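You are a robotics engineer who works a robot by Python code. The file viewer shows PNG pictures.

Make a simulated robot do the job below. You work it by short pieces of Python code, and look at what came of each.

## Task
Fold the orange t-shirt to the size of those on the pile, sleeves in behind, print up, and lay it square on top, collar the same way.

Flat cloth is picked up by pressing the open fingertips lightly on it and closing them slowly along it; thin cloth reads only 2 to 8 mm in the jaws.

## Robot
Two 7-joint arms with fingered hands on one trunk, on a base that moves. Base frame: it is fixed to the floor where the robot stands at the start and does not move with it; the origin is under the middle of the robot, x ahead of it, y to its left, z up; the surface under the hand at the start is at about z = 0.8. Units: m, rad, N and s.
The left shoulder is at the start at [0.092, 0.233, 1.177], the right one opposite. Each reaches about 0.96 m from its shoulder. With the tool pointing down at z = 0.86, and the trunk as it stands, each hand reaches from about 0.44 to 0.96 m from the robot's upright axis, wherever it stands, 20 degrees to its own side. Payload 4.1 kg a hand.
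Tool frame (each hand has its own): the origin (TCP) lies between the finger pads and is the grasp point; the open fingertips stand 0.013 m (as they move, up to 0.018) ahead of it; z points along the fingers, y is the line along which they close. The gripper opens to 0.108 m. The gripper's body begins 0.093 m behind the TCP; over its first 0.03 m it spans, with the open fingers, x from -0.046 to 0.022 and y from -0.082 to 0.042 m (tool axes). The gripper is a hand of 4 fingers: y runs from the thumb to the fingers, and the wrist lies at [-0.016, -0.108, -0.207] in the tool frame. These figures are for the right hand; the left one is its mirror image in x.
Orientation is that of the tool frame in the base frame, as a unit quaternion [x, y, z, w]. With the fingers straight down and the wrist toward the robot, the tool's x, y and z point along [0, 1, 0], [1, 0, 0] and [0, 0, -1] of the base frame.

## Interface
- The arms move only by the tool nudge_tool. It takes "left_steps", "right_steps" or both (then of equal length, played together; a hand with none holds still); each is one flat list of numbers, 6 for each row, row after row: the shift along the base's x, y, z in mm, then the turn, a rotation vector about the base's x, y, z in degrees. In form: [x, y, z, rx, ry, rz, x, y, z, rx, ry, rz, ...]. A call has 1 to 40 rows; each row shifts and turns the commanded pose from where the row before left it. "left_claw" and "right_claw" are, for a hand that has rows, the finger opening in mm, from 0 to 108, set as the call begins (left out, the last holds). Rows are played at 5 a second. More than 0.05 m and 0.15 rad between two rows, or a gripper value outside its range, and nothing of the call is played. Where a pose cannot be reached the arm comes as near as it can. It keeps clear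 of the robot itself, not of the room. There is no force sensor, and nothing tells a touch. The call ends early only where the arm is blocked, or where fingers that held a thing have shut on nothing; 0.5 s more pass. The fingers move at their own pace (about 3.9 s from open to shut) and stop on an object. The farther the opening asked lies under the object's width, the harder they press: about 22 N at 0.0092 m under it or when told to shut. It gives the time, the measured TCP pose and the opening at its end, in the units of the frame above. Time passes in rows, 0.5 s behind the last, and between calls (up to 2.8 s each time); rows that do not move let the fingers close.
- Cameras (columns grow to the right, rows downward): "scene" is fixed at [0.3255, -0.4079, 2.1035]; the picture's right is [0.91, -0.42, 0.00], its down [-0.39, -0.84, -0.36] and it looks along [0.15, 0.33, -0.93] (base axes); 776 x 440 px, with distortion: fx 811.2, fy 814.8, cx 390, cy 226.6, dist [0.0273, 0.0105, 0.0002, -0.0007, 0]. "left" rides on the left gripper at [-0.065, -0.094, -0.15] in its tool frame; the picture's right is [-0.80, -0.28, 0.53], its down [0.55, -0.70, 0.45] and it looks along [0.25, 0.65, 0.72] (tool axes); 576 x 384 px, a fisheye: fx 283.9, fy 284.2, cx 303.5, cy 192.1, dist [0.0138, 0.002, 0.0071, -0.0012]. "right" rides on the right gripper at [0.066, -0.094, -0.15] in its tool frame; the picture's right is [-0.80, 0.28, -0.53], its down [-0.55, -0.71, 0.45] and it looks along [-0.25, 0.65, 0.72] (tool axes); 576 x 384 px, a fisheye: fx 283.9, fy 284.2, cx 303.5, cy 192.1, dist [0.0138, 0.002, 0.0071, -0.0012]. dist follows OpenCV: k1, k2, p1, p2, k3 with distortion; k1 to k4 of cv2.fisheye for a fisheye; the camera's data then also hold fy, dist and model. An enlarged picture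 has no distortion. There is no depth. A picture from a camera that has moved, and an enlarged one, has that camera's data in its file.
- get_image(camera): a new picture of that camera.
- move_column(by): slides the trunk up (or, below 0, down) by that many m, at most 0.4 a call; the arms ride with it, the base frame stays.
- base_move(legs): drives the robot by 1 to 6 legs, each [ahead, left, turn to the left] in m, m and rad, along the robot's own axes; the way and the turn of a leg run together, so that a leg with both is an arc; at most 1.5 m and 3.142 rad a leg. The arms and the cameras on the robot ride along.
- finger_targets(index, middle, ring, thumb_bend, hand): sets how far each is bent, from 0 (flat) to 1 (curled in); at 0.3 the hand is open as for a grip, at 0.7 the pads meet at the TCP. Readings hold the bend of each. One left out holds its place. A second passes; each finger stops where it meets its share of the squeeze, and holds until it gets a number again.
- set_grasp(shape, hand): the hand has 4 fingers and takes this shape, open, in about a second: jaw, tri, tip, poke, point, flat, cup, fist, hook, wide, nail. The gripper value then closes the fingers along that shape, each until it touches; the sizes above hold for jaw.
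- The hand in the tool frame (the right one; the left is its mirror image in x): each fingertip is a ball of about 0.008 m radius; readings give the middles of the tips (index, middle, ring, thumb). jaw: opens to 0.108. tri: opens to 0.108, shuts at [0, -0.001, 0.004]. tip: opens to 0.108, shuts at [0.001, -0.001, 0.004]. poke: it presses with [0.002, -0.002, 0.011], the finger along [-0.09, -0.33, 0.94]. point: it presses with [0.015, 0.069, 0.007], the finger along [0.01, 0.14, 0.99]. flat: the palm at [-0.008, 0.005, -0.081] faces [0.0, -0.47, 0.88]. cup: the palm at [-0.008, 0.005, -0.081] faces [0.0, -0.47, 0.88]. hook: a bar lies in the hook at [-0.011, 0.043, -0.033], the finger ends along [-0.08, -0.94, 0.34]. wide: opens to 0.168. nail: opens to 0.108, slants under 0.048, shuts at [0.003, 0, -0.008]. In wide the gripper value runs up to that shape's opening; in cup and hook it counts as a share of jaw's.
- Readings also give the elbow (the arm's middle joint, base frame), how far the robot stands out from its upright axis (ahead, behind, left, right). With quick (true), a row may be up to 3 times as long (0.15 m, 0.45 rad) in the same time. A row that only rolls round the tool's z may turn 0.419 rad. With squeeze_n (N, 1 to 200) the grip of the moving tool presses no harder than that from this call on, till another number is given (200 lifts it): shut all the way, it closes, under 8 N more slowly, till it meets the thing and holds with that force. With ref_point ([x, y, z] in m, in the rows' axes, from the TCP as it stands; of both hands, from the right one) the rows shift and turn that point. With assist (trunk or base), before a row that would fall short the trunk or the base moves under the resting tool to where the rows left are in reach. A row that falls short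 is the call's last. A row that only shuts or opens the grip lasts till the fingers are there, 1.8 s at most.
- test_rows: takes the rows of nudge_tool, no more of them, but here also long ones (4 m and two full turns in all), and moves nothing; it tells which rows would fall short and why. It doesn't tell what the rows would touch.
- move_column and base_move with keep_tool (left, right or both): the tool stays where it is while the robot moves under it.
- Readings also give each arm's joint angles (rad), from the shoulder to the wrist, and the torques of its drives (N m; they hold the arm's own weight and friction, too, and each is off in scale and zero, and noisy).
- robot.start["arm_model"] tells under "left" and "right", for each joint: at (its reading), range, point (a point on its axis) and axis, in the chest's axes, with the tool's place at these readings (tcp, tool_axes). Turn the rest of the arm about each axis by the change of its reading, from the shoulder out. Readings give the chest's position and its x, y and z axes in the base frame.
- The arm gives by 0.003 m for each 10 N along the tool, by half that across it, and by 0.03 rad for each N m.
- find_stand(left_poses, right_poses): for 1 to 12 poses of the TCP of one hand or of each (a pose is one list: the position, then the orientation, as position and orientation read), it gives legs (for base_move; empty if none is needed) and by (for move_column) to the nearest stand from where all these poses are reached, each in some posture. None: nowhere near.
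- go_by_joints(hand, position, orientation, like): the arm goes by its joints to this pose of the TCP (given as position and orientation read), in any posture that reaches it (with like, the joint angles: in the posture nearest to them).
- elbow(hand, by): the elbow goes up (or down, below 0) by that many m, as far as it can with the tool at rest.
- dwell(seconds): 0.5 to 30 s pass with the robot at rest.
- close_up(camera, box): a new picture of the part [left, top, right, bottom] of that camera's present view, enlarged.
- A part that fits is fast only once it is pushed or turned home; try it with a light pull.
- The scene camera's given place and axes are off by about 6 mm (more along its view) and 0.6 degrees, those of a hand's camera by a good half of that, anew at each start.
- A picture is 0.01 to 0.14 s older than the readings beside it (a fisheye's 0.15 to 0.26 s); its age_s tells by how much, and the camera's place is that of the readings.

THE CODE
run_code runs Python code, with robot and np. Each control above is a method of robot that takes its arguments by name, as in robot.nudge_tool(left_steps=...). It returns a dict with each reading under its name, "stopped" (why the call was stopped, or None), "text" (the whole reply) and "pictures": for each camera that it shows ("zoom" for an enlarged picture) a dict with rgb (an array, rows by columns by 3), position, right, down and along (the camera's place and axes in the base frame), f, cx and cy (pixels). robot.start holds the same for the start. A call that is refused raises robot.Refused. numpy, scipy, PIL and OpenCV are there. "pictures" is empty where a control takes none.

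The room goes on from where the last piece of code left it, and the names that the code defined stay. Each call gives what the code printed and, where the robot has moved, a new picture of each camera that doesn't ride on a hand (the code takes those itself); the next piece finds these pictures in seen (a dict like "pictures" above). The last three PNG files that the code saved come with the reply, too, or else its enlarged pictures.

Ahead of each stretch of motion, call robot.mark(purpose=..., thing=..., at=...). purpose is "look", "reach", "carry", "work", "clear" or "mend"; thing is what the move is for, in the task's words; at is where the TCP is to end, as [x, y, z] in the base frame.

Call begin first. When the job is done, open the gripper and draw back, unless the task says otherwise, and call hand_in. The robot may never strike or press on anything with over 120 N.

Request:
begin()

```text
The code runs in /workdir/runs/start0.
clock: 0.0
left_position: [0.6953, 0.0253, 1.1207]
left_orientation: [0.706, 0.708, 0.0, -0.001]
left_width: 0.1075
left_shape: jaw
left_bend: [0.3, 0.3, 0.3, 0.3]
left_fingertips: [[-0.0095, 0.061, 0.0039], [0.0101, 0.0613, 0.0042], [0.0274, 0.0618, 0.0003], [0.0068, -0.0614, 0.0022]]
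left_joint angles: [1.47, 0.62, -0.93, 1.772, 0.984, -1.751, 1.281]
left_joint torques: [22.91, 7.44, 7.56, -0.58, -1.24, 0.25, 0.14]
left_elbow: [0.463, 0.331, 1.187]
right_position: [0.4775, -0.4767, 1.0541]
right_orientation: [0.707, 0.707, 0.001, -0.001]
right_width: 0.108
right_shape: jaw
right_bend: [0.3, 0.3, 0.3, 0.3]
right_fingertips: [[0.009, 0.0608, 0.0042], [-0.0101, 0.0615, 0.0043], [-0.0282, 0.0624, 0.0002], [-0.0064, -0.0611, 0.0022]]
right_joint angles: [0.077, 2.452, -0.637, 2.056, -0.501, 0.241, 2.751]
right_joint torques: [6.99, 16.42, 7.39, -6.09, 0.95, -1.0, 0.19]
right_elbow: [0.082, -0.497, 1.443]
trunk travel left (down, up): [-0.665, 0.275]
robot x, y, heading: [-0.0026, -0.0011, -0.002]
stands out: [0.78, 0.29, 0.4, 0.6]
chest position: [0.0041, -0.0017, 1.1578]
chest axes: [[1.0, 0.0, -0.0036], [0.0, 1.0, 0.0015], [0.0036, -0.0015, 1.0]]
at 0 s; pictures: scene
```

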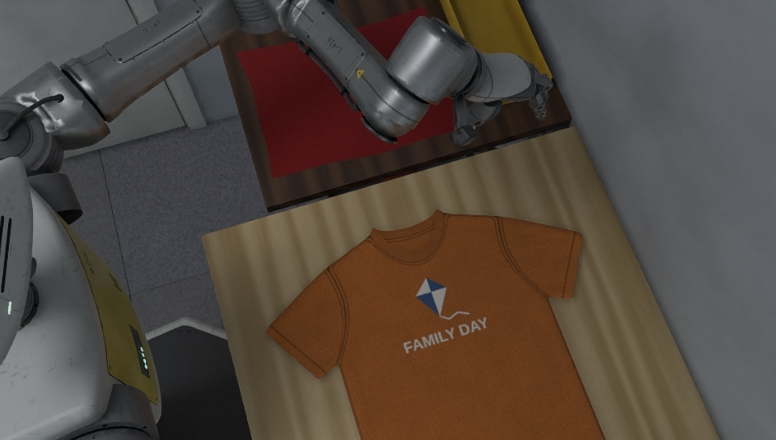

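```python
from PIL import Image
import cv2, json
print({k:(v if k not in('pictures','text') else None) for k,v in robot.start.items()})
for c in ['scene','left','right']:
    r=robot.get_image(camera=c)
    p=r['pictures'][c]
    print(c,{k:v for k,v in p.items() if k!='rgb'})
    im=Image.fromarray(p['rgb']); im=im.resize((im.width*2,im.height*2),Image.LANCZOS); im.save(f'{c}0.png')
```

```text
{'stopped': None, 'text': None, 'clock': 0.0, 'left_position': [0.6953, 0.0253, 1.1207], 'left_orientation': [0.706, 0.708, 0.0, -0.001], 'left_width': 0.1075, 'left_shape': 'jaw', 'left_bend': [0.3, 0.3, 0.3, 0.3], 'left_fingertips': [[-0.0095, 0.061, 0.0039], [0.0101, 0.0613, 0.0042], [0.0274, 0.0618, 0.0003], [0.0068, -0.0614, 0.0022]], 'left_joint angles': [1.47, 0.62, -0.93, 1.772, 0.984, -1.751, 1.281], 'left_joint torques': [22.91, 7.44, 7.56, -0.58, -1.24, 0.25, 0.14], 'left_elbow': [0.463, 0.331, 1.187], 'right_position': [0.4775, -0.4767, 1.0541], 'right_orientation': [0.707, 0.707, 0.001, -0.001], 'right_width': 0.108, 'right_shape': 'jaw', 'right_bend': [0.3, 0.3, 0.3, 0.3], 'right_fingertips': [[0.009, 0.0608, 0.0042], [-0.0101, 0.0615, 0.0043], [-0.0282, 0.0624, 0.0002], [-0.0064, -0.0611, 0.0022]], 'right_joint angles': [0.077, 2.452, -0.637, 2.056, -0.501, 0.241, 2.751], 'right_joint torques': [6.99, 16.42, 7.39, -6.09, 0.95, -1.0, 0.19], 'right_elbow': [0.082, -0.497, 1.443], 'trunk travel left (down, up)': [-0.665, 0.275], 'robot x, y, heading': [-0.0026, -0.0011, -0.002], 'stands out': [0.78, 0.29, 0.4, 0.6], 'chest position': [0.0041, -0.0017, 1.1578], 'chest axes': [[1.0, 0.0, -0.0036], [0.0, 1.0, 0.0015], [0.0036, -0.0015, 1.0]], 'pictures': None, 'arm_model': {'left': {'at': [1.46992, 0.62029, -0.93061, 1.77116, 0.98471, -1.75004, 1.28125], 'range': [[-1.15192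, 2.96706], [-0.40143, 2.56563], [-2.56563, 2.56563], [0.03491, 2.51327], [-2.86234, 2.86234], [-2.00713, 2.00713], [-3.00197, 3.00197]], 'point': [[0.0659, 0.1674, 0.0003], [0.0874, 0.2352, 0.0189], [0.1959, 0.273, 0.0195], [0.4588, 0.333, 0.0308], [0.5022, 0.238, 0.0661], [0.5779, 0.0451, 0.1744], [0.6112, 0.0451, 0.1307]], 'axis': [[0.001, -0.9558, -0.2941], [0.0973, -0.2926, 0.9513], [-0.9443, -0.329, -0.0046], [0.1098, -0.3016, -0.9471], [-0.116, 0.9424, -0.3136], [-0.7617, -0.287, -0.5809], [-0.6066, 0.0006, 0.795]], 'slides': [False, False, False, False, False, False, False], 'tcp': [0.6873, 0.0287, -0.0319], 'tool_axes': [[-0.0009, 1.0, -0.0015], [1.0, 0.0009, 0.006], [0.006, -0.0015, -1.0]]}, 'right': {'at': [0.07679, 2.45201, -0.63617, 2.05635, -0.50004, 0.2412, 2.75046], 'range': [[-1.15192, 2.96706], [-0.40143, 2.56563], [-2.56563, 2.56563], [0.03491, 2.51327], [-2.86234, 2.86234], [-2.00713, 2.00713], [-3.00197, 3.00197]], 'point': [[0.0659, -0.1639, 0.0008], [0.0675, -0.2375, 0.001], [0.0624, -0.3105, 0.0895], [0.0769, -0.4947, 0.2862], [0.1688, -0.5287, 0.2357], [0.3603, -0.4892, 0.1077], [0.3937, -0.4893, 0.064]], 'axis': [[-0.0011, -0.9549, 0.297], [-0.9968, -0.0228, -0.0769], [-0.0449, -0.6355, 0.7708], [0.5388, 0.6343, 0.5544], [0.765, -0.0927, -0.6373], [0.3036, 0.9247, 0.2298], [0.6072, -0.0019, -0.7946]], 'slides': [False, False, False, False, False, False, False], 'tcp': [0.47, -0.4735, -0.0986], 'tool_axes': [[0.0007, 1.0, -0.0018], [1.0, -0.0007, 0.0068], [0.0068, -0.0018, -1.0]]}}}
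scene {'position': array([ 0.3255, -0.4079,  2.1035]), 'right': array([ 0.9059, -0.4235,  0.    ]), 'down': array([-0.3946, -0.8441, -0.363 ]), 'along': array([ 0.1537,  0.3288, -0.9318]), 'f': 811.2, 'cx': 390.0, 'cy': 226.6, 'fy': 814.8, 'dist': array([ 0.0273,  0.0105,  0.0002, -0.0007,  0.    ]), 'model': 'radial', 'age_s': 0.031}
left {'position': array([ 0.6027, -0.0414,  1.2708]), 'right': array([-0.2817, -0.7983, -0.5323]), 'down': array([-0.7077,  0.5475, -0.4465]), 'along': array([ 0.6479,  0.251 , -0.7192]), 'f': 283.9, 'cx': 303.5, 'cy': 192.1, 'fy': 284.2, 'dist': array([ 0.0138,  0.002 ,  0.0071, -0.0012]), 'model': 'fisheye', 'age_s': 0.214}
right {'position': array([ 0.3839, -0.4096,  1.2046]), 'right': array([ 0.2842, -0.7975,  0.5321]), 'down': array([-0.7052, -0.5499, -0.4476]), 'along': array([ 0.6496, -0.248 , -0.7187]), 'f': 283.9, 'cx': 303.5, 'cy': 192.1, 'fy': 284.2, 'dist': array([ 0.0138,  0.002 ,  0.0071, -0.0012]), 'model': 'fisheye', 'age_s': 0.235}
at 0 s; pictures: scene0.png, left0.png, right0.png
```

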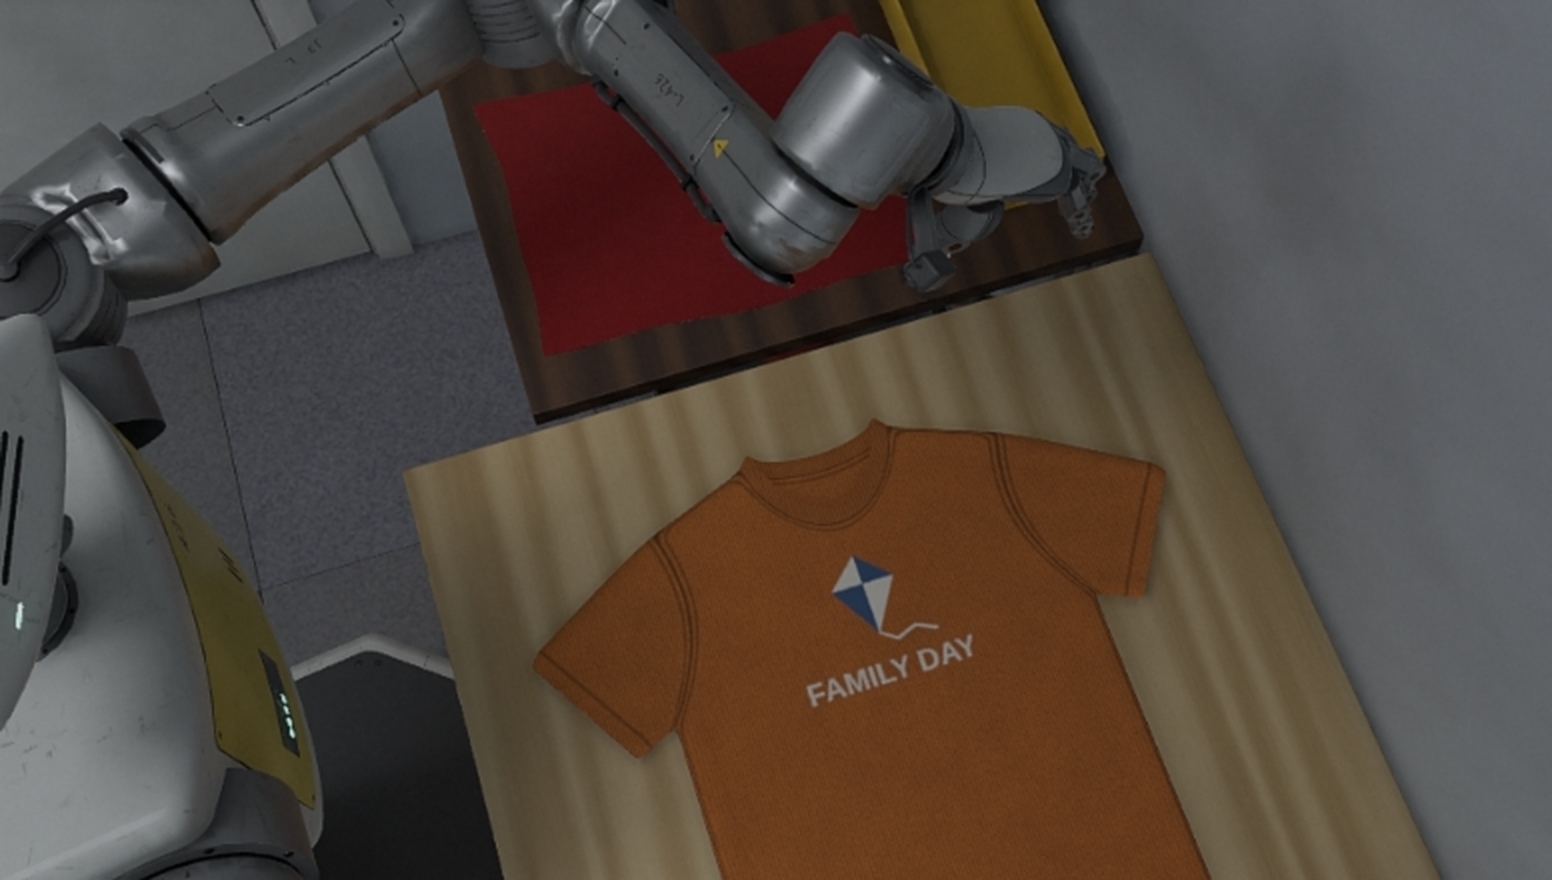

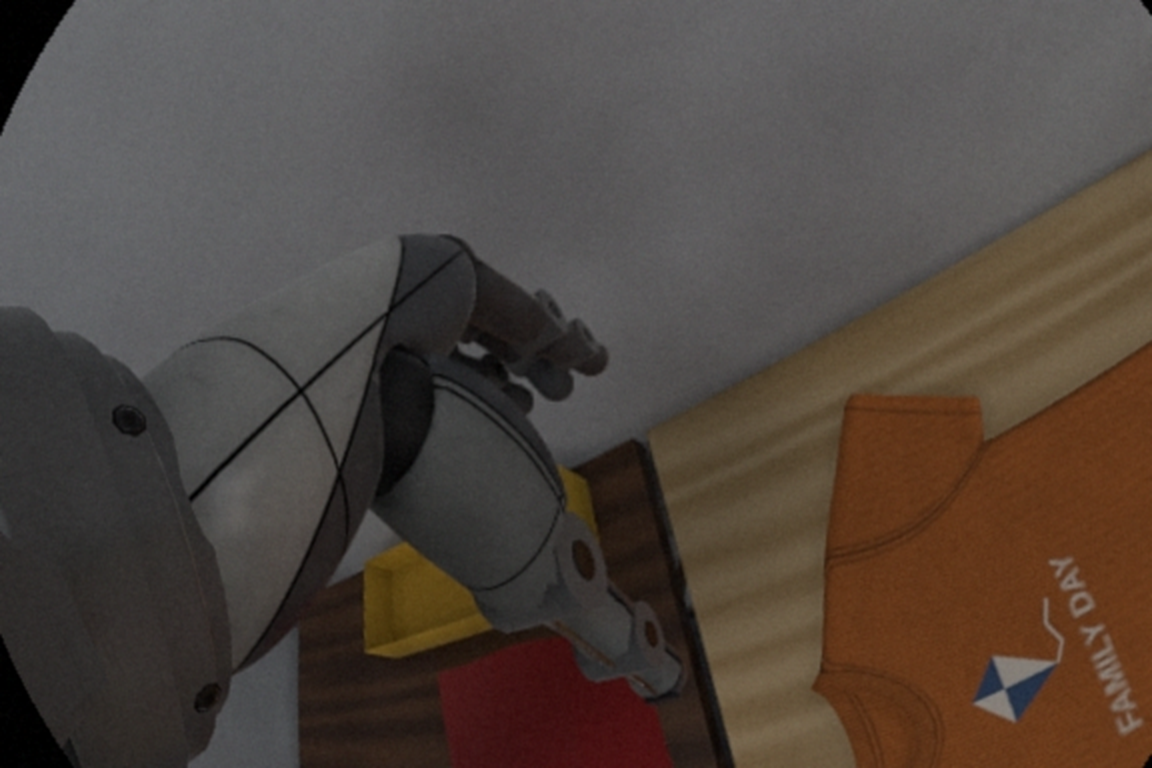

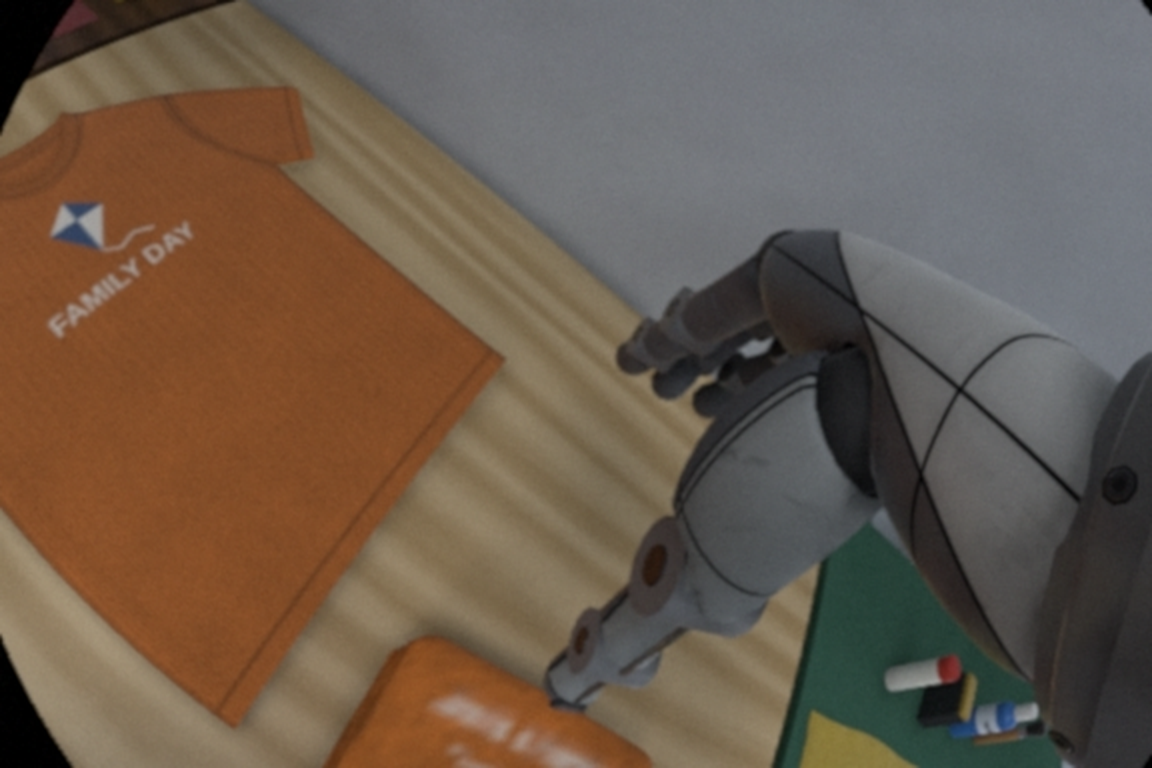

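```python
from scipy.spatial.transform import Rotation as R
def proj(p,P):
    P=np.asarray(P,float); d=P-p['position']
    x=d@p['right']; y=d@p['down']; z=d@p['along']
    fy=p.get('fy',p['f']); m=p.get('model'); k=p.get('dist')
    if m=='fisheye':
        r=np.hypot(x,y); th=np.arctan2(r,z)
        td=th*(1+k[0]*th**2+k[1]*th**4+k[2]*th**6+k[3]*th**8)
        s=td/np.maximum(r,1e-9); u=x*s; v=y*s
        u=np.where(th>1.6,1e3,u)
    else:
        u=x/z; v=y/z
        if k is not None and m is not None:
            r2=u*u+v*v; rad=1+k[0]*r2+k[1]*r2**2+k[4]*r2**3
            u,v=u*rad+2*k[2]*u*v+k[3]*(r2+2*u*u), v*rad+k[2]*(r2+2*v*v)+2*k[3]*u*v
        u=np.where(z<=0,1e3,u)
    return np.stack([p['f']*u+p['cx'],fy*v+p['cy']],-1)
def ray(p,uv):
    fy=p.get('fy',p['f']); K=np.array([[p['f'],0,p['cx']],[0,fy,p['cy']],[0,0,1.]])
    m=p.get('model')
    if m=='fisheye':
        u=(uv[0]-p['cx'])/p['f']; v=(uv[1]-p['cy'])/fy; td=np.hypot(u,v); th=td; k=p['dist']
        for _ in range(30): th=td/(1+k[0]*th**2+k[1]*th**4+k[2]*th**6+k[3]*th**8)
        c=np.array([np.sin(th)*u/max(td,1e-9),np.sin(th)*v/max(td,1e-9),np.cos(th)])
    elif m is not None:
        q=cv2.undistortPoints(np.array([[uv]],float),K,p['dist'])[0,0]; c=np.array([q[0],q[1],1])
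    else: c=np.array([(uv[0]-p['cx'])/p['f'],(uv[1]-p['cy'])/fy,1])
    d=c[0]*p['right']+c[1]*p['down']+c[2]*p['along']; return d/np.linalg.norm(d)
def onz(p,uv,z=0.8):
    d=ray(p,uv); return p['position']+d*(z-p['position'][2])/d[2]
def tri(obs):
    A=np.zeros((3,3));b=np.zeros(3)
    for p,uv in obs:
        d=ray(p,uv); M=np.eye(3)-np.outer(d,d); A+=M; b+=M@p['position']
    X=np.linalg.solve(A,b)
    return X,[np.round(proj(p,X)-np.array(uv),1) for p,uv in obs]
def plan(p,z=0.8,xr=(0.1,1.1),yr=(-1.2,0.3),s=1000,grid=0.1,gain=1.3):
    # picture: up = +x, left = +y
    xs=np.arange(xr[1],xr[0],-1/s); ys=np.arange(yr[1],yr[0],-1/s)
    X,Y=np.meshgrid(xs,ys,indexing='ij'); P=np.stack([X,Y,np.full_like(X,z)],-1)
    uv=proj(p,P).astype(np.float32)
    im=cv2.remap(p['rgb'],uv[...,0],uv[...,1],cv2.INTER_CUBIC)
    im=np.clip(im*gain,0,255).astype(np.uint8)
    if grid:
        o=im.copy()
        for x in np.arange(np.ceil(xr[0]/grid)*grid,xr[1]+1e-9,grid):
            r=int(round((xr[1]-x)*s)); cv2.line(o,(0,r),(im.shape[1],r),(0,255,255),1); cv2.putText(im,f'{x:.2f}',(2,r-2),0,0.45,(255,255,0),1); cv2.putText(o,f'{x:.2f}',(2,r-2),0,0.45,(255,255,0),1)
        for y in np.arange(np.ceil(yr[0]/grid)*grid,yr[1]+1e-9,grid):
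            c=int(round((yr[1]-y)*s)); cv2.line(o,(c,0),(c,im.shape[0]),(0,255,255),1); cv2.putText(im,f'{y:.2f}',(c+2,12),0,0.45,(255,255,0),1); cv2.putText(o,f'{y:.2f}',(c+2,12),0,0.45,(255,255,0),1)
        im=cv2.addWeighted(im,0.7,o,0.3,0)
    return im
def save(im,n): Image.fromarray(im).save(n)
def pic(c): return robot.get_image(camera=c)['pictures'][c]
P0={c:pic(c) for c in ['scene','left','right']}
for c in P0: save(plan(P0[c]),f'plan_{c}.png')
S,L,Rr=P0['scene'],P0['left'],P0['right']
for name,obs in {'kite top':[(S,(426,278)),(L,(487.5,351)),(Rr,(30.5,102))],'kite bot':[(S,(440,316)),(L,(528.5,331)),(Rr,(51.5,125))],'sleeve out':[(S,(582.5,233.5)),(L,(424,197.5)),(Rr,(149,43.5))],'table corner':[(S,(575,127)),(L,(324,215))]}.items():
    print(name,tri(obs))
```

```text
kite top (array([ 0.56128811, -0.05231703,  0.80814944]), [array([ 1.6, -5.3]), array([3.4, 2.9]), array([1.8, 2.3])])
kite bot (array([ 0.55451711, -0.11936454,  0.80476598]), [array([ 1.6, -5.8]), array([3.4, 1.9]), array([1.5, 3.1])])
sleeve out (array([ 0.83729426, -0.09355504,  0.81115686]), [array([ 1.1, -5.8]), array([4.3, 0.6]), array([0.2, 1.1])])
table corner (array([0.91635173, 0.0829269 , 0.8273683 ]), [array([-0.5, -4.7]), array([ 4.2, -0.4])])
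at 0 s; pictures: plan_scene.png, plan_left.png, plan_right.png
```

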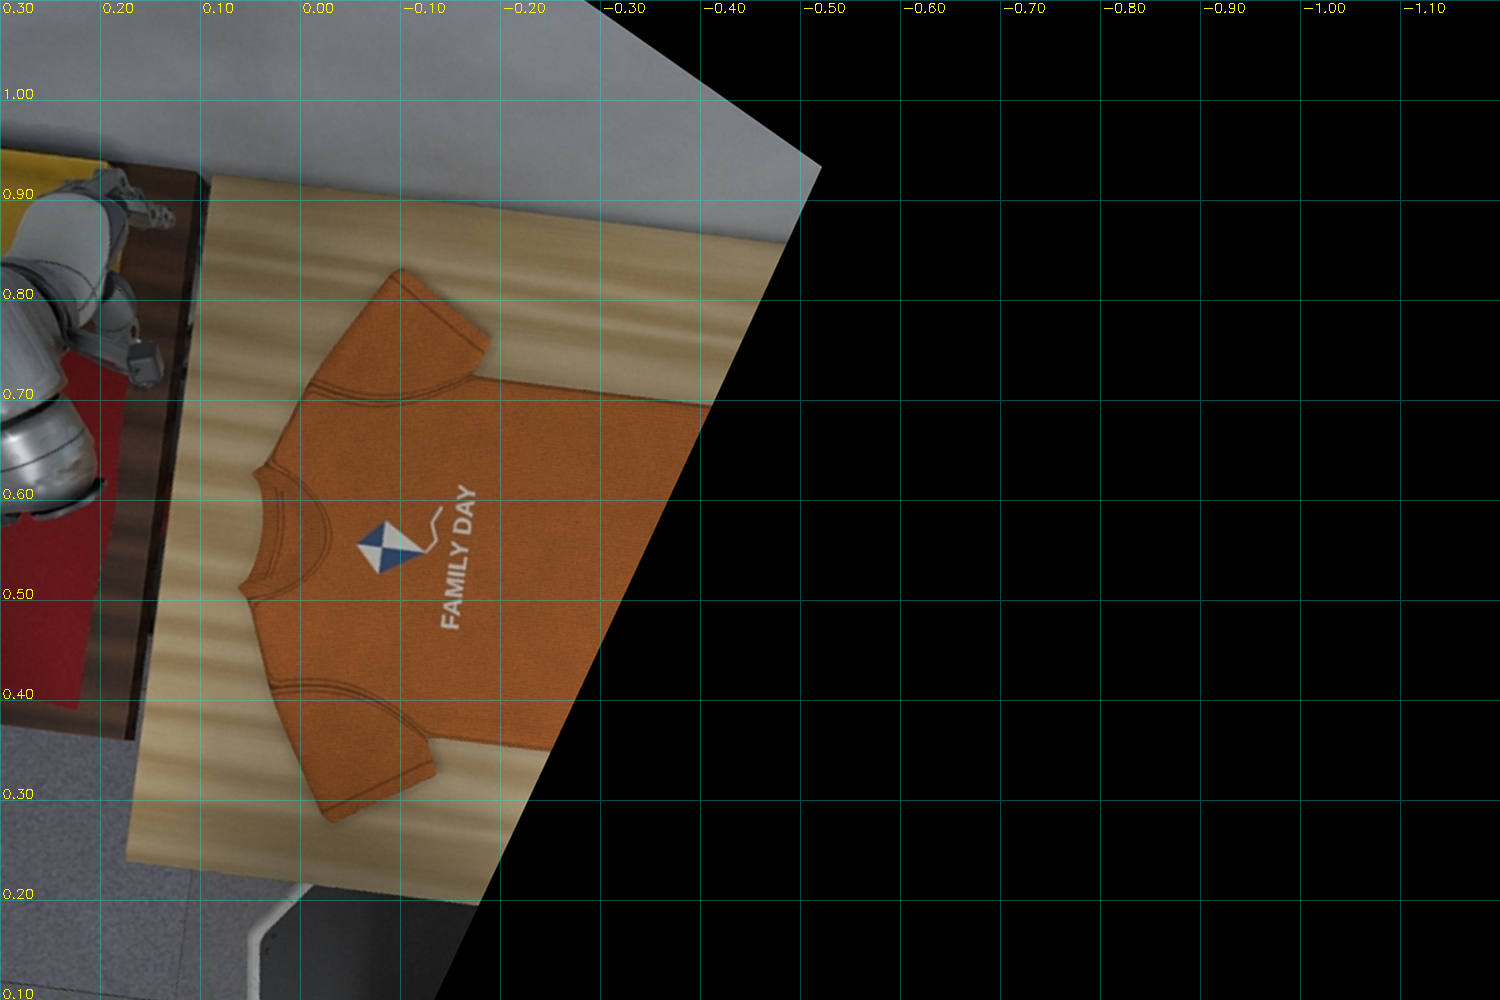

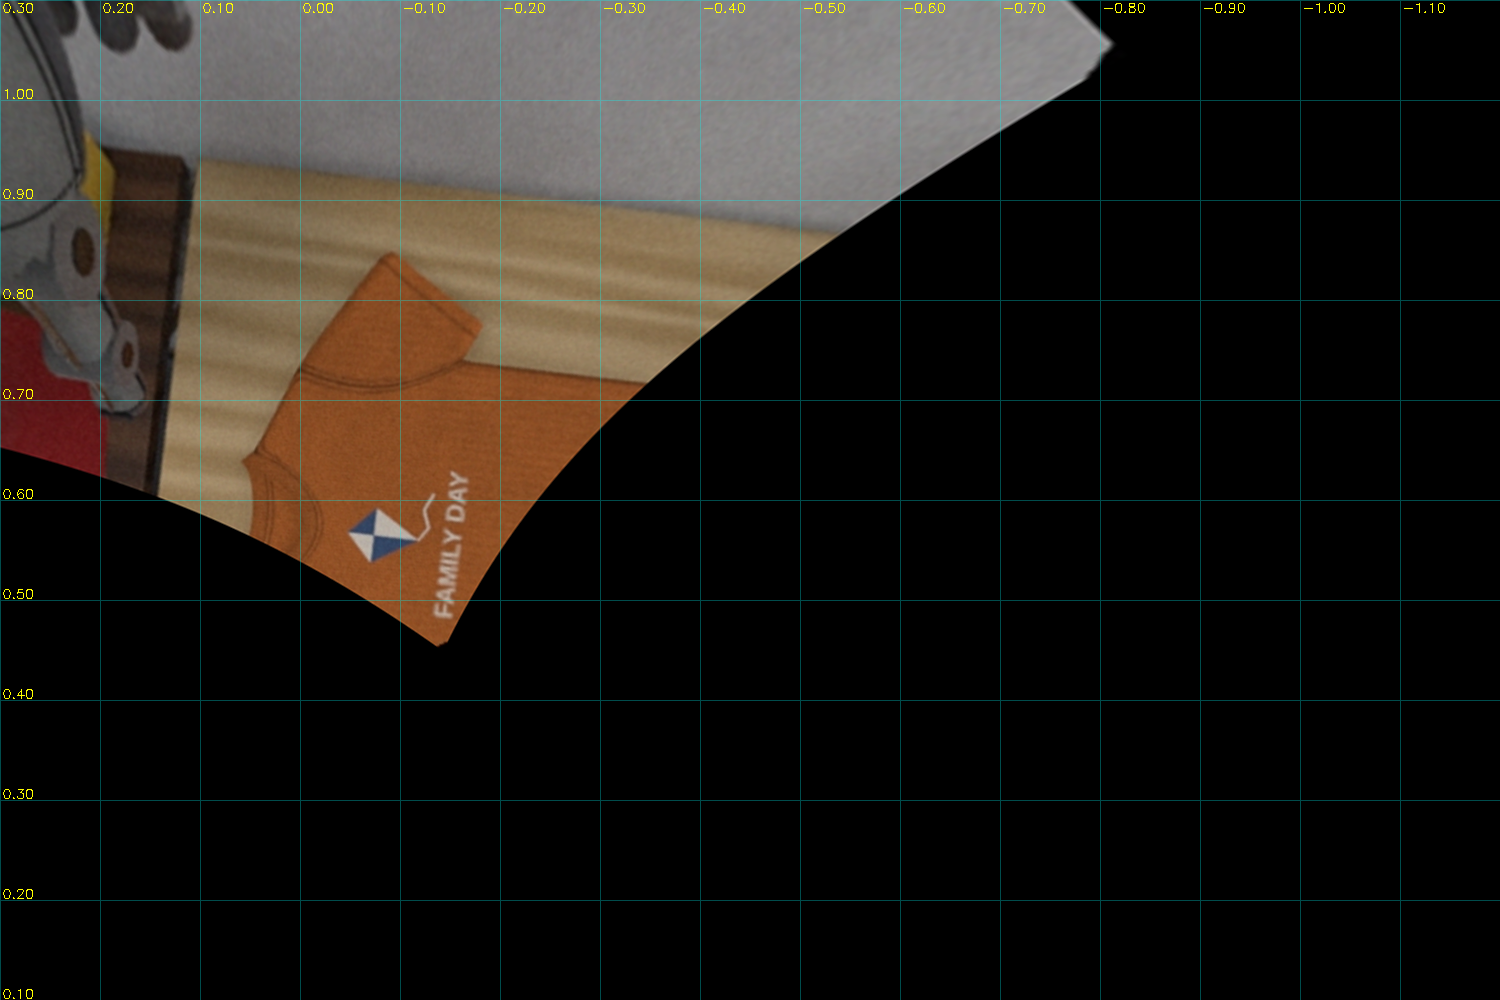

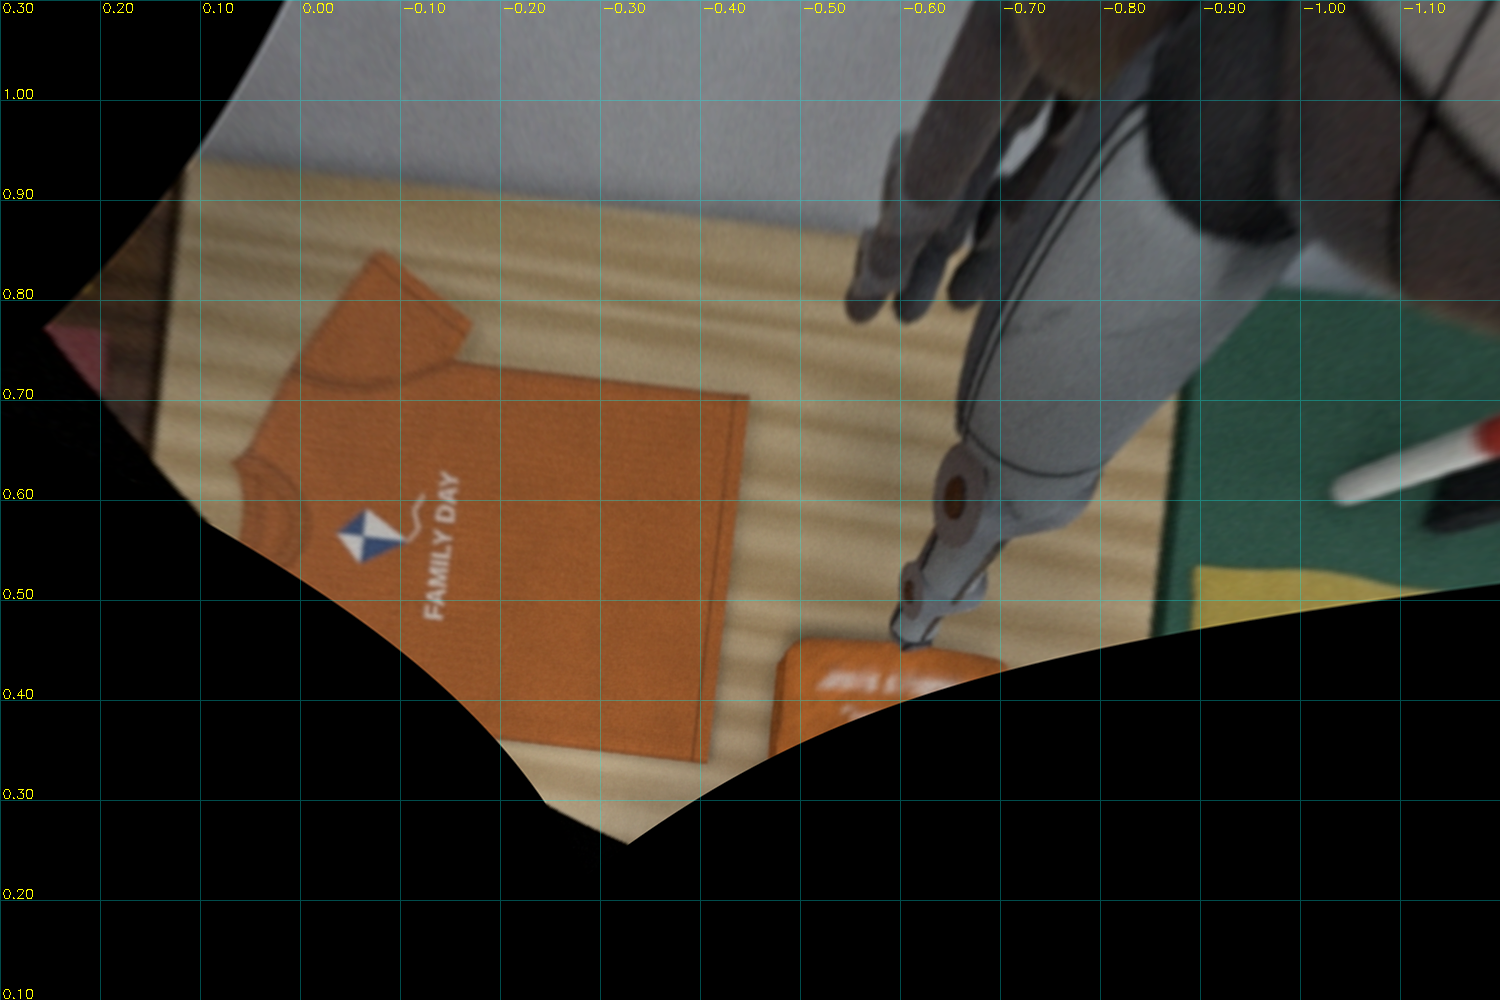

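```python
def zoom(c,box,n,gain=1.4):
    r=robot.close_up(camera=c,box=box); p=r['pictures']['zoom']; save(np.clip(p['rgb']*gain,0,255).astype(np.uint8),n); return p
z1=zoom('scene',[350,190,490,290],'z1.png')
z2=zoom('scene',[255,280,395,400],'z2.png')
z3=zoom('right',[140,280,340,384],'z3.png')
print(z1['rgb'].shape,z3['rgb'].shape)
```

```text
(443, 776, 3) (576, 576, 3)
at 0 s; pictures: z1.png, z2.png, z3.png
```

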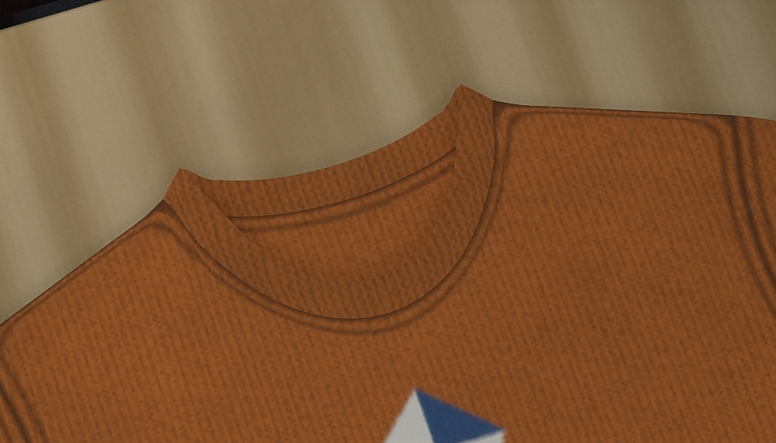

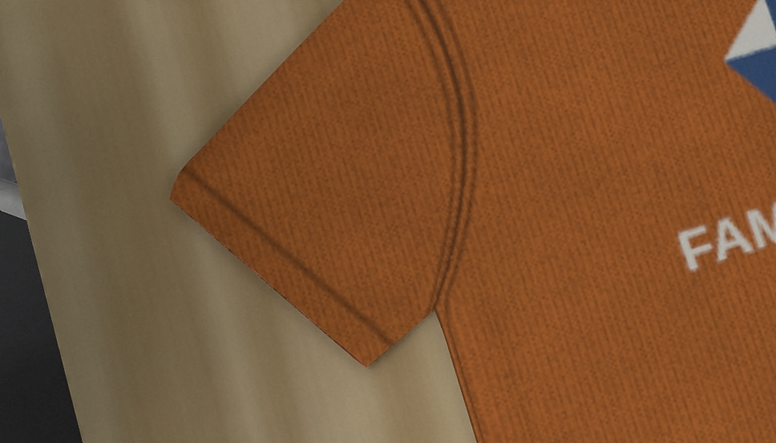

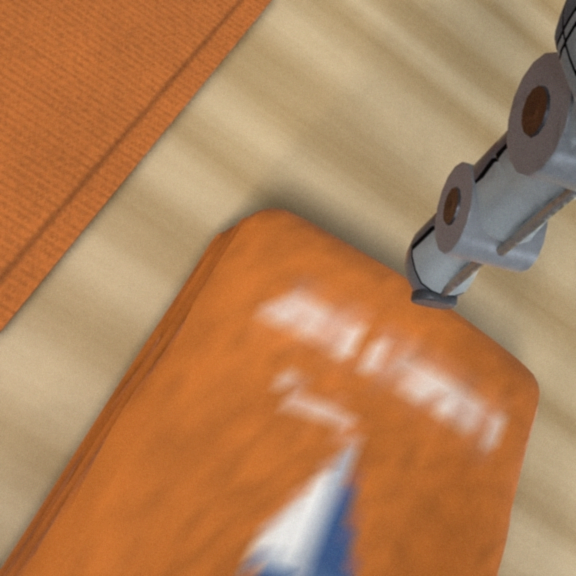

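```python
from scipy.optimize import least_squares
AM=robot.start['arm_model']
def fk(h,q):
    m=AM[h]; Rm=np.eye(3); t=np.zeros(3); pts=[]
    for i in range(7):
        p=np.array(m['point'][i]); a=np.array(m['axis'][i]); a=a/np.linalg.norm(a)
        pts.append(Rm@p+t)
        Ri=R.from_rotvec(a*(q[i]-m['at'][i])).as_matrix()
        t=t+Rm@(p-Ri@p); Rm=Rm@Ri
    return Rm@np.array(m['tcp'])+t, Rm@np.array(m['tool_axes']).T, np.array(pts)
R0=np.array([[0,1,0],[1,0,0],[0,0,-1.]]).T
def ori(yaw,tilt=0,roll=0):
    # yaw of tool y about z (deg); tilt>0: fingers point forward (along tool y heading); roll about heading
    return (R.from_euler('z',yaw,degrees=True)*R.from_euler('x',roll,degrees=True)*R.from_euler('y',-tilt,degrees=True)).as_matrix()@R0
def ik(h,P,Rt,stand,q0,dz=0):
    Rb=R.from_euler('z',stand[2],degrees=True).as_matrix(); c=np.array([stand[0],stand[1],1.1578+dz])+Rb@np.array([0.006,0,0])
    Pl=Rb.T@(np.array(P)-c); Rl=Rb.T@Rt
    rg=np.array(AM[h]['range']); lo=rg[:,0]+0.03; hi=rg[:,1]-0.03
    q0=np.clip(q0,lo+1e-4,hi-1e-4)
    def f(q):
        p,r,_=fk(h,q); return np.r_[p-Pl,0.3*R.from_matrix(r@Rl.T).as_rotvec(),0.002*(q-q0)]
    s=least_squares(f,q0,bounds=(lo,hi),max_nfev=60)
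    e=np.linalg.norm(s.fun[:6]); pts=fk(h,s.x)[2]@Rb.T+c
    return s.x,e,pts
print(fk('left',robot.start['left_joint angles'])[:2])
# shirt landmarks from hand cameras
for n,(c,uv) in {'hem far':(Rr,(252,178.5)),'hem near':(Rr,(117,364)),'armpit far':(Rr,(138.5,82.5)),'kite top':(Rr,(30.5,102)),'kite botL':(L,(528.5,331))}.items(): print(n,onz(c,uv,0.805).round(3))
for stand in [(-0.05,-0.13,-7),(-0.10,-0.13,-7)]:
    print(stand)
    for h,y0 in [('left',0.04),('right',-0.41)]:
        q=np.array(robot.start[h+'_joint angles'])
        for v,z,tilt in [(0.11,0.81,0),(0.2,1.0,0),(0.28,1.22,0),(0.1,1.0,20),(-0.10,0.82,40),(0.28,0.81,0)]:
            P=np.array([0.565+0.12*(y0+0.04)+v,y0-0.12*v,z])
            q,e,pts=ik(h,P,ori(-7,tilt),stand,q)
            print(h,P.round(2),tilt,'err',round(e,4),q.round(2),'elbow',pts[3].round(2))
```

```text
(array([ 0.68708254,  0.02858237, -0.03156636]), array([[-3.83438735e-04,  9.99994939e-01,  6.83909752e-03],
       [ 1.00000091e+00,  3.81603004e-04, -1.05050680e-03],
       [-1.04773518e-03,  6.84004496e-03, -9.99995187e-01]]))
hem far [ 0.701 -0.447  0.805]
hem near [ 0.337 -0.407  0.805]
armpit far [ 0.736 -0.158  0.805]
kite top [ 0.564 -0.042  0.805]
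kite botL [ 0.56  -0.116  0.805]
(-0.05, -0.13, -7)
left [0.68 0.03 0.81] 0 err 0.0 [ 0.85  0.91 -1.06  1.77  0.61 -1.14  1.13] elbow [0.35 0.31 1.03]
left [0.77 0.02 1.  ] 0 err 0.0 [ 1.2   0.87 -0.95  1.52  0.95 -1.3   0.87] elbow [0.41 0.26 1.13]
left [0.85 0.01 1.22] 0 err 0.0002 [ 1.75  0.58 -0.98  0.58  1.19 -1.36  0.35] elbow [0.44 0.1  1.29]
left [0.67 0.03 1.  ] 20 err 0.0 [ 0.75  0.9  -0.65  2.09  0.4  -1.39  1.04] elbow [0.34 0.32 1.01]
left [0.47 0.05 0.82] 40 err 0.0001 [-0.05  0.89 -0.83  2.24 -0.83 -1.    1.51] elbow [0.09 0.38 0.9 ]
left [0.85 0.01 0.81] 0 err 0.0001 [ 1.04  0.4  -0.64  0.81  0.6  -1.    0.47] elbow [0.42 0.12 1.01]
right [ 0.63 -0.42  0.81] 0 err 0.1721 [-1.12  2.54  0.59  2.04  0.42 -0.41  2.07] elbow [ 0.18 -0.65  1.34]
right [ 0.72 -0.43  1.  ] 0 err 0.1366 [-1.12  2.54  0.95  1.88  1.07 -0.53  1.45] elbow [ 0.18 -0.64  1.35]
right [ 0.8  -0.44  1.22] 0 err 0.1702 [-1.12  2.54  1.32  1.62  1.44 -0.75  1.01] elbow [ 0.18 -0.63  1.36]
right [ 0.62 -0.42  1.  ] 20 err 0.0522 [-1.12  2.54  0.81  2.06  0.35 -0.67  2.08] elbow [ 0.18 -0.64  1.34]
right [ 0.42 -0.4   0.82] 40 err 0.1395 [-1.12  2.54  0.21  2.4  -0.58 -1.15  2.72] elbow [ 0.17 -0.66  1.33]
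right [ 0.8  -0.44  0.81] 0 err 0.2836 [-1.12  2.54  0.65  1.87  0.57 -0.31  1.91] elbow [ 0.18 -0.65  1.34]
(-0.1, -0.13, -7)
left [0.68 0.03 0.81] 0 err 0.0 [ 0.92  0.84 -1.07  1.58  0.67 -1.07  1.03] elbow [0.32 0.28 1.03]
left [0.77 0.02 1.  ] 0 err 0.0 [ 1.28  0.77 -0.98  1.26  0.98 -1.22  0.74] elbow [0.38 0.22 1.14]
left [0.85 0.01 1.22] 0 err 0.0332 [ 1.84  0.52 -1.38  0.37  1.56 -1.16  0.27] elbow [0.38 0.06 1.3 ]
left [0.67 0.03 1.  ] 20 err 0.0001 [ 1.08  1.11 -1.12  1.94  0.49 -1.1   1.31] elbow [0.31 0.34 1.13]
left [0.47 0.05 0.82] 40 err 0.0 [ 0.41  1.12 -1.28  2.16 -0.76 -1.19  1.89] elbow [0.17 0.4  0.99]
left [0.85 0.01 0.81] 0 err 0.0162 [ 1.34  0.36 -1.54  0.37  1.51 -0.64  0.41] elbow [0.39 0.06 1.09]
right [ 0.63 -0.42  0.81] 0 err 0.2043 [-1.12  2.54  0.62  1.99  0.47 -0.37  2.01] elbow [ 0.13 -0.65  1.34]
right [ 0.72 -0.43  1.  ] 0 err 0.1765 [-1.12  2.54  0.94  1.83  1.06 -0.48  1.44] elbow [ 0.13 -0.64  1.35]
right [ 0.8  -0.44  1.22] 0 err 0.2111 [-1.12  2.54  1.28  1.61  1.4  -0.67  1.03] elbow [ 0.13 -0.63  1.36]
right [ 0.62 -0.42  1.  ] 20 err 0.0858 [-1.12  2.54  0.82  1.97  0.36 -0.58  2.05] elbow [ 0.13 -0.64  1.34]
right [ 0.42 -0.4   0.82] 40 err 0.1465 [-1.12  2.54  0.29  2.32 -0.52 -1.05  2.71] elbow [ 0.12 -0.65  1.33]
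right [ 0.8  -0.44  0.81] 0 err 0.3219 [-1.12  2.54  0.67  1.84  0.6  -0.29  1.88] elbow [ 0.13 -0.65  1.34]
at 0 s; pictures: none, as the robot has not moved
```

```python
def brief(r):
    print('t',r['clock'],'stopped',r['stopped'],'base',r['robot x, y, heading'],'chest',r['chest position'])
    for h in ['left','right']:
        print(h,r[h+'_position'],r[h+'_orientation'],'w',r[h+'_width'],'bend',r[h+'_bend'],'\n   q',r[h+'_joint angles'],'tq',r[h+'_joint torques'],'elbow',r[h+'_elbow'])
robot.mark(purpose='reach',thing='orange t-shirt',at=[0.35,-0.66,1.054])
r=robot.base_move(legs=[[-0.059,-0.133,-0.12]])
brief(r); last=r
P1={c:pic(c) for c in ['scene','left','right']}
def big(p,n,k=2,gain=1.3):
    im=Image.fromarray(np.clip(p['rgb']*gain,0,255).astype(np.uint8)); im.resize((im.width*k,im.height*k),Image.LANCZOS).save(n)
big(P1['right'],'r.png'); big(P1['left'],'l.png')
save(plan(P1['right'],z=0.85,xr=(0.05,0.75),yr=(-0.95,-0.2),s=1400,grid=0.05),'pr.png')
```

```text
t 2.0 stopped None base [-0.0683, -0.1318, -0.118] chest [-0.0633, -0.1297, 1.1578]
left [0.6266, -0.1852, 1.1205] [0.748, 0.664, 0.0, -0.001] w 0.1075 bend [0.3, 0.3, 0.3, 0.3] 
   q [1.47, 0.62, -0.93, 1.77, 0.986, -1.751, 1.279] tq [23.57, 8.24, 9.31, -0.86, -1.36, 0.34, 0.18] elbow [0.432, 0.145, 1.188]
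right [0.3503, -0.6573, 1.0542] [0.748, 0.663, 0.0, -0.001] w 0.108 bend [0.3, 0.3, 0.3, 0.3] 
   q [0.073, 2.452, -0.632, 2.056, -0.499, 0.241, 2.751] tq [6.74, 16.36, 6.95, -6.37, 0.94, -0.95, 0.13] elbow [-0.045, -0.631, 1.443]
at 2 s; pictures: scene, r.png, l.png, pr.png
```

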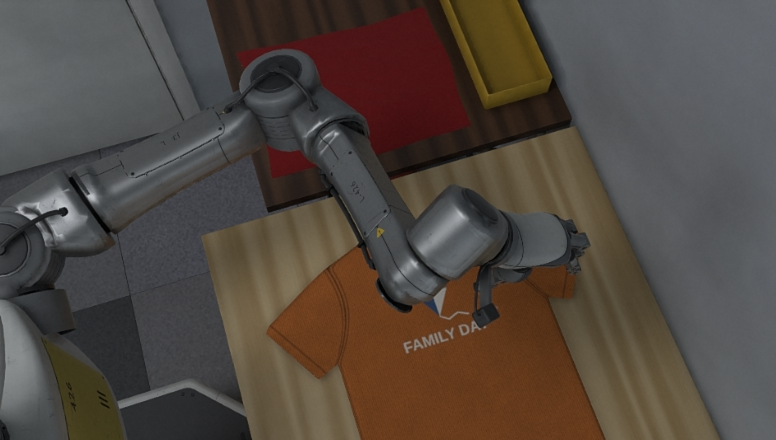

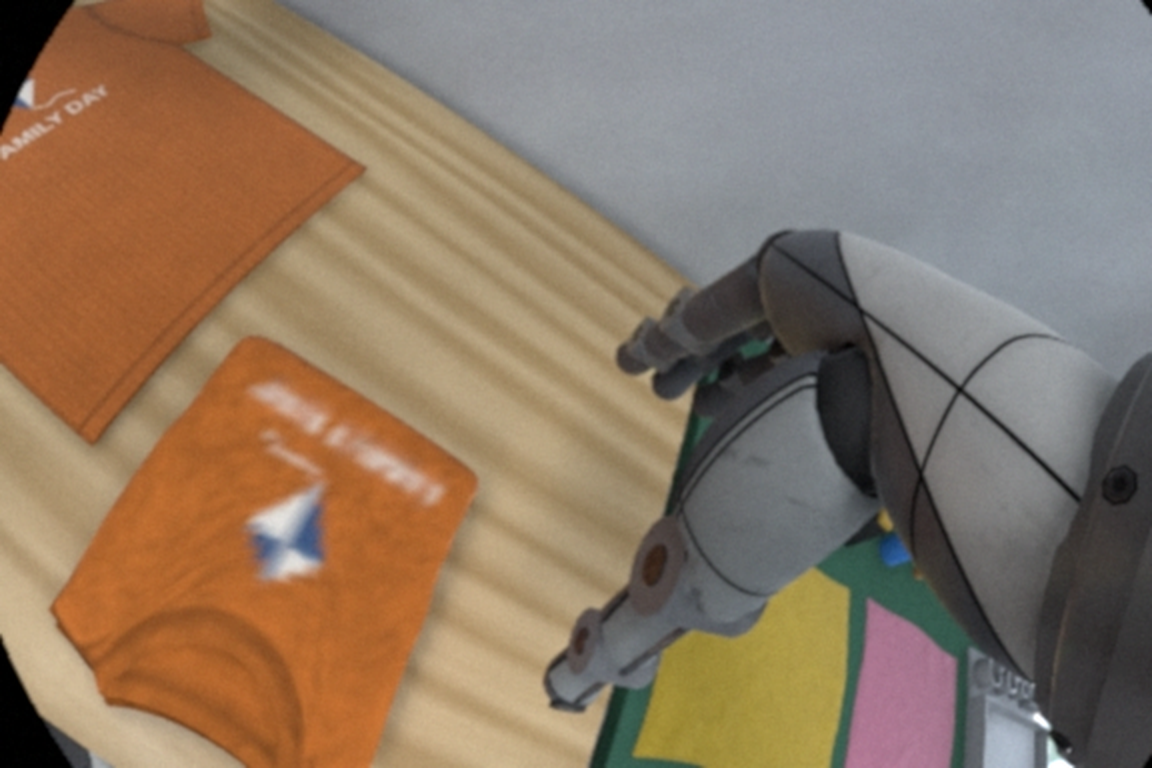

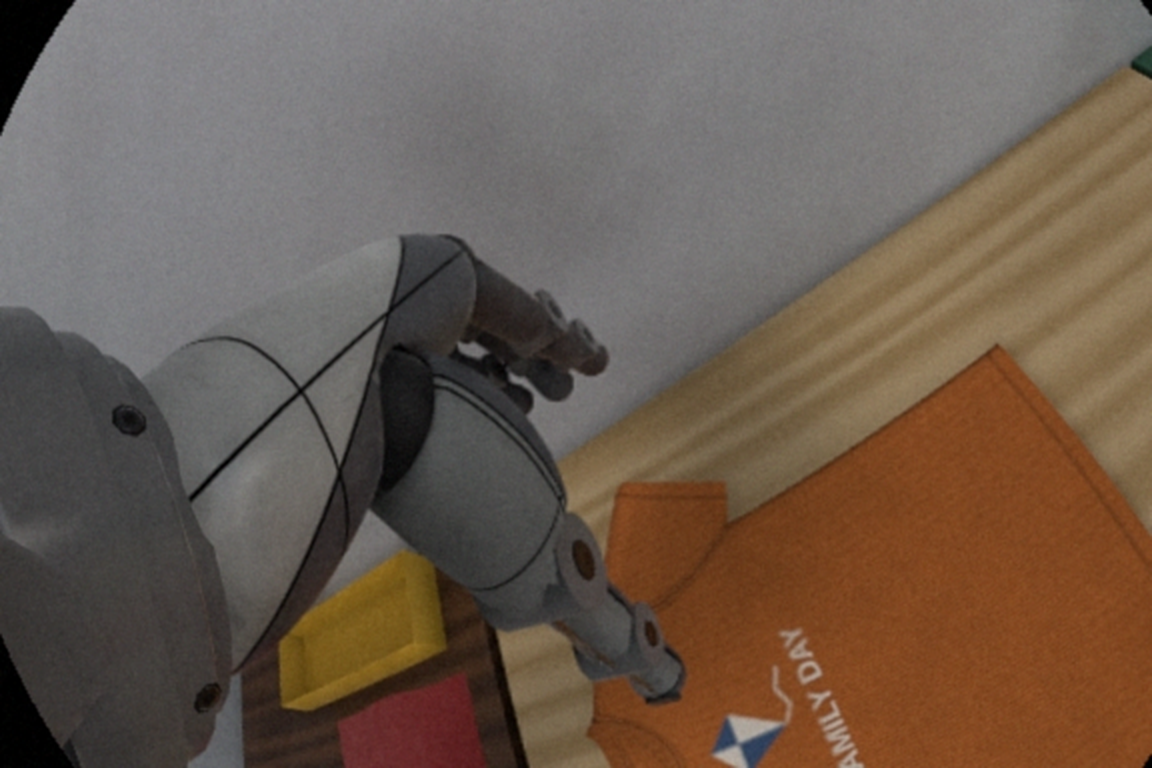

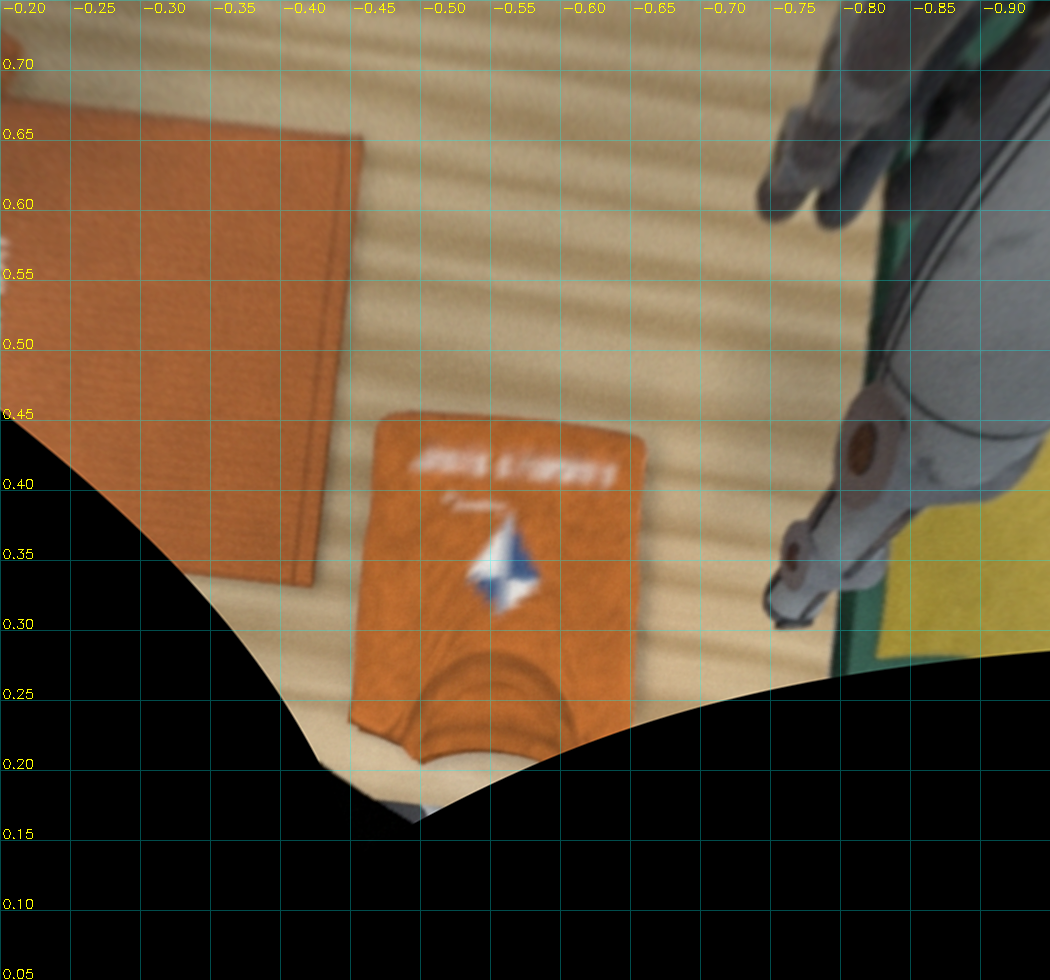

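```python
def gray(im): return cv2.cvtColor(im,cv2.COLOR_RGB2GRAY).astype(np.float32)
def match(pa,pb,xr,yr,zs,s=1000,m=0.03):
    out=[]
    for z in zs:
        a=plan(pa,z,(xr[0]-m,xr[1]+m),(yr[0]-m,yr[1]+m),s,0,1).astype(np.float32); b=plan(pb,z,xr,yr,s,0,1).astype(np.float32)
        res=cv2.matchTemplate(a,b,cv2.TM_CCOEFF_NORMED); _,mx,_,loc=cv2.minMaxLoc(res)
        out.append((round(z,3),round(mx,3),'dx',round((m*s-loc[1])/s,4),'dy',round((m*s-loc[0])/s,4)))
    return out
print('kite L0-L1',*match(P0['left'],P1['left'],(0.57,0.64),(-0.17,-0.04),[0.79,0.8,0.81,0.82]),sep='\n')
print('text R0-R1',*match(P0['right'],P1['right'],(0.54,0.64),(-0.17,-0.1),[0.79,0.8,0.81,0.82]),sep='\n')
print('hem R0-R1',*match(P0['right'],P1['right'],(0.65,0.75),(-0.49,-0.4),[0.79,0.8,0.81,0.82]),sep='\n')
print('hem near R0-R1',*match(P0['right'],P1['right'],(0.325,0.38),(-0.43,-0.37),[0.79,0.8,0.81,0.82]),sep='\n')
print('hem R0-L1',*match(P0['right'],P1['left'],(0.65,0.75),(-0.49,-0.4),[0.79,0.8,0.81,0.82]),sep='\n')
print('pile R0-R1',*match(P1['right'],P0['right'],(0.395,0.45),(-0.58,-0.49),[0.82,0.83,0.84,0.85,0.86,0.87]),sep='\n')
zp=zoom('right',[10,160,250,384],'z1.png',1.2)
```

```text
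kite L0-L1
(0.79, 0.974, 'dx', -0.003, 'dy', -0.008)
(0.8, 0.961, 'dx', -0.001, 'dy', -0.004)
(0.81, 0.935, 'dx', 0.0, 'dy', 0.0)
(0.82, 0.913, 'dx', 0.002, 'dy', 0.005)
text R0-R1
(0.79, 0.973, 'dx', -0.005, 'dy', -0.01)
(0.8, 0.966, 'dx', -0.002, 'dy', -0.005)
(0.81, 0.964, 'dx', 0.001, 'dy', -0.001)
(0.82, 0.964, 'dx', 0.004, 'dy', 0.003)
hem R0-R1
(0.79, 0.987, 'dx', -0.005, 'dy', -0.01)
(0.8, 0.987, 'dx', -0.002, 'dy', -0.006)
(0.81, 0.986, 'dx', 0.001, 'dy', -0.002)
(0.82, 0.986, 'dx', 0.004, 'dy', 0.003)
hem near R0-R1
(0.79, 0.934, 'dx', -0.004, 'dy', -0.008)
(0.8, 0.963, 'dx', -0.002, 'dy', -0.006)
(0.81, 0.965, 'dx', 0.0, 'dy', -0.001)
(0.82, 0.964, 'dx', 0.003, 'dy', 0.003)
hem R0-L1
(0.79, 0.983, 'dx', 0.003, 'dy', 0.006)
(0.8, 0.981, 'dx', -0.001, 'dy', 0.002)
(0.81, 0.979, 'dx', -0.005, 'dy', -0.001)
(0.82, 0.976, 'dx', -0.01, 'dy', -0.005)
pile R0-R1
(0.82, 0.978, 'dx', 0.016, 'dy', 0.024)
(0.83, 0.976, 'dx', 0.012, 'dy', 0.019)
(0.84, 0.971, 'dx', 0.009, 'dy', 0.014)
(0.85, 0.934, 'dx', 0.005, 'dy', 0.009)
(0.86, 0.869, 'dx', 0.001, 'dy', 0.004)
(0.87, 0.813, 'dx', -0.003, 'dy', -0.001)
at 2 s; pictures: z1.png
```

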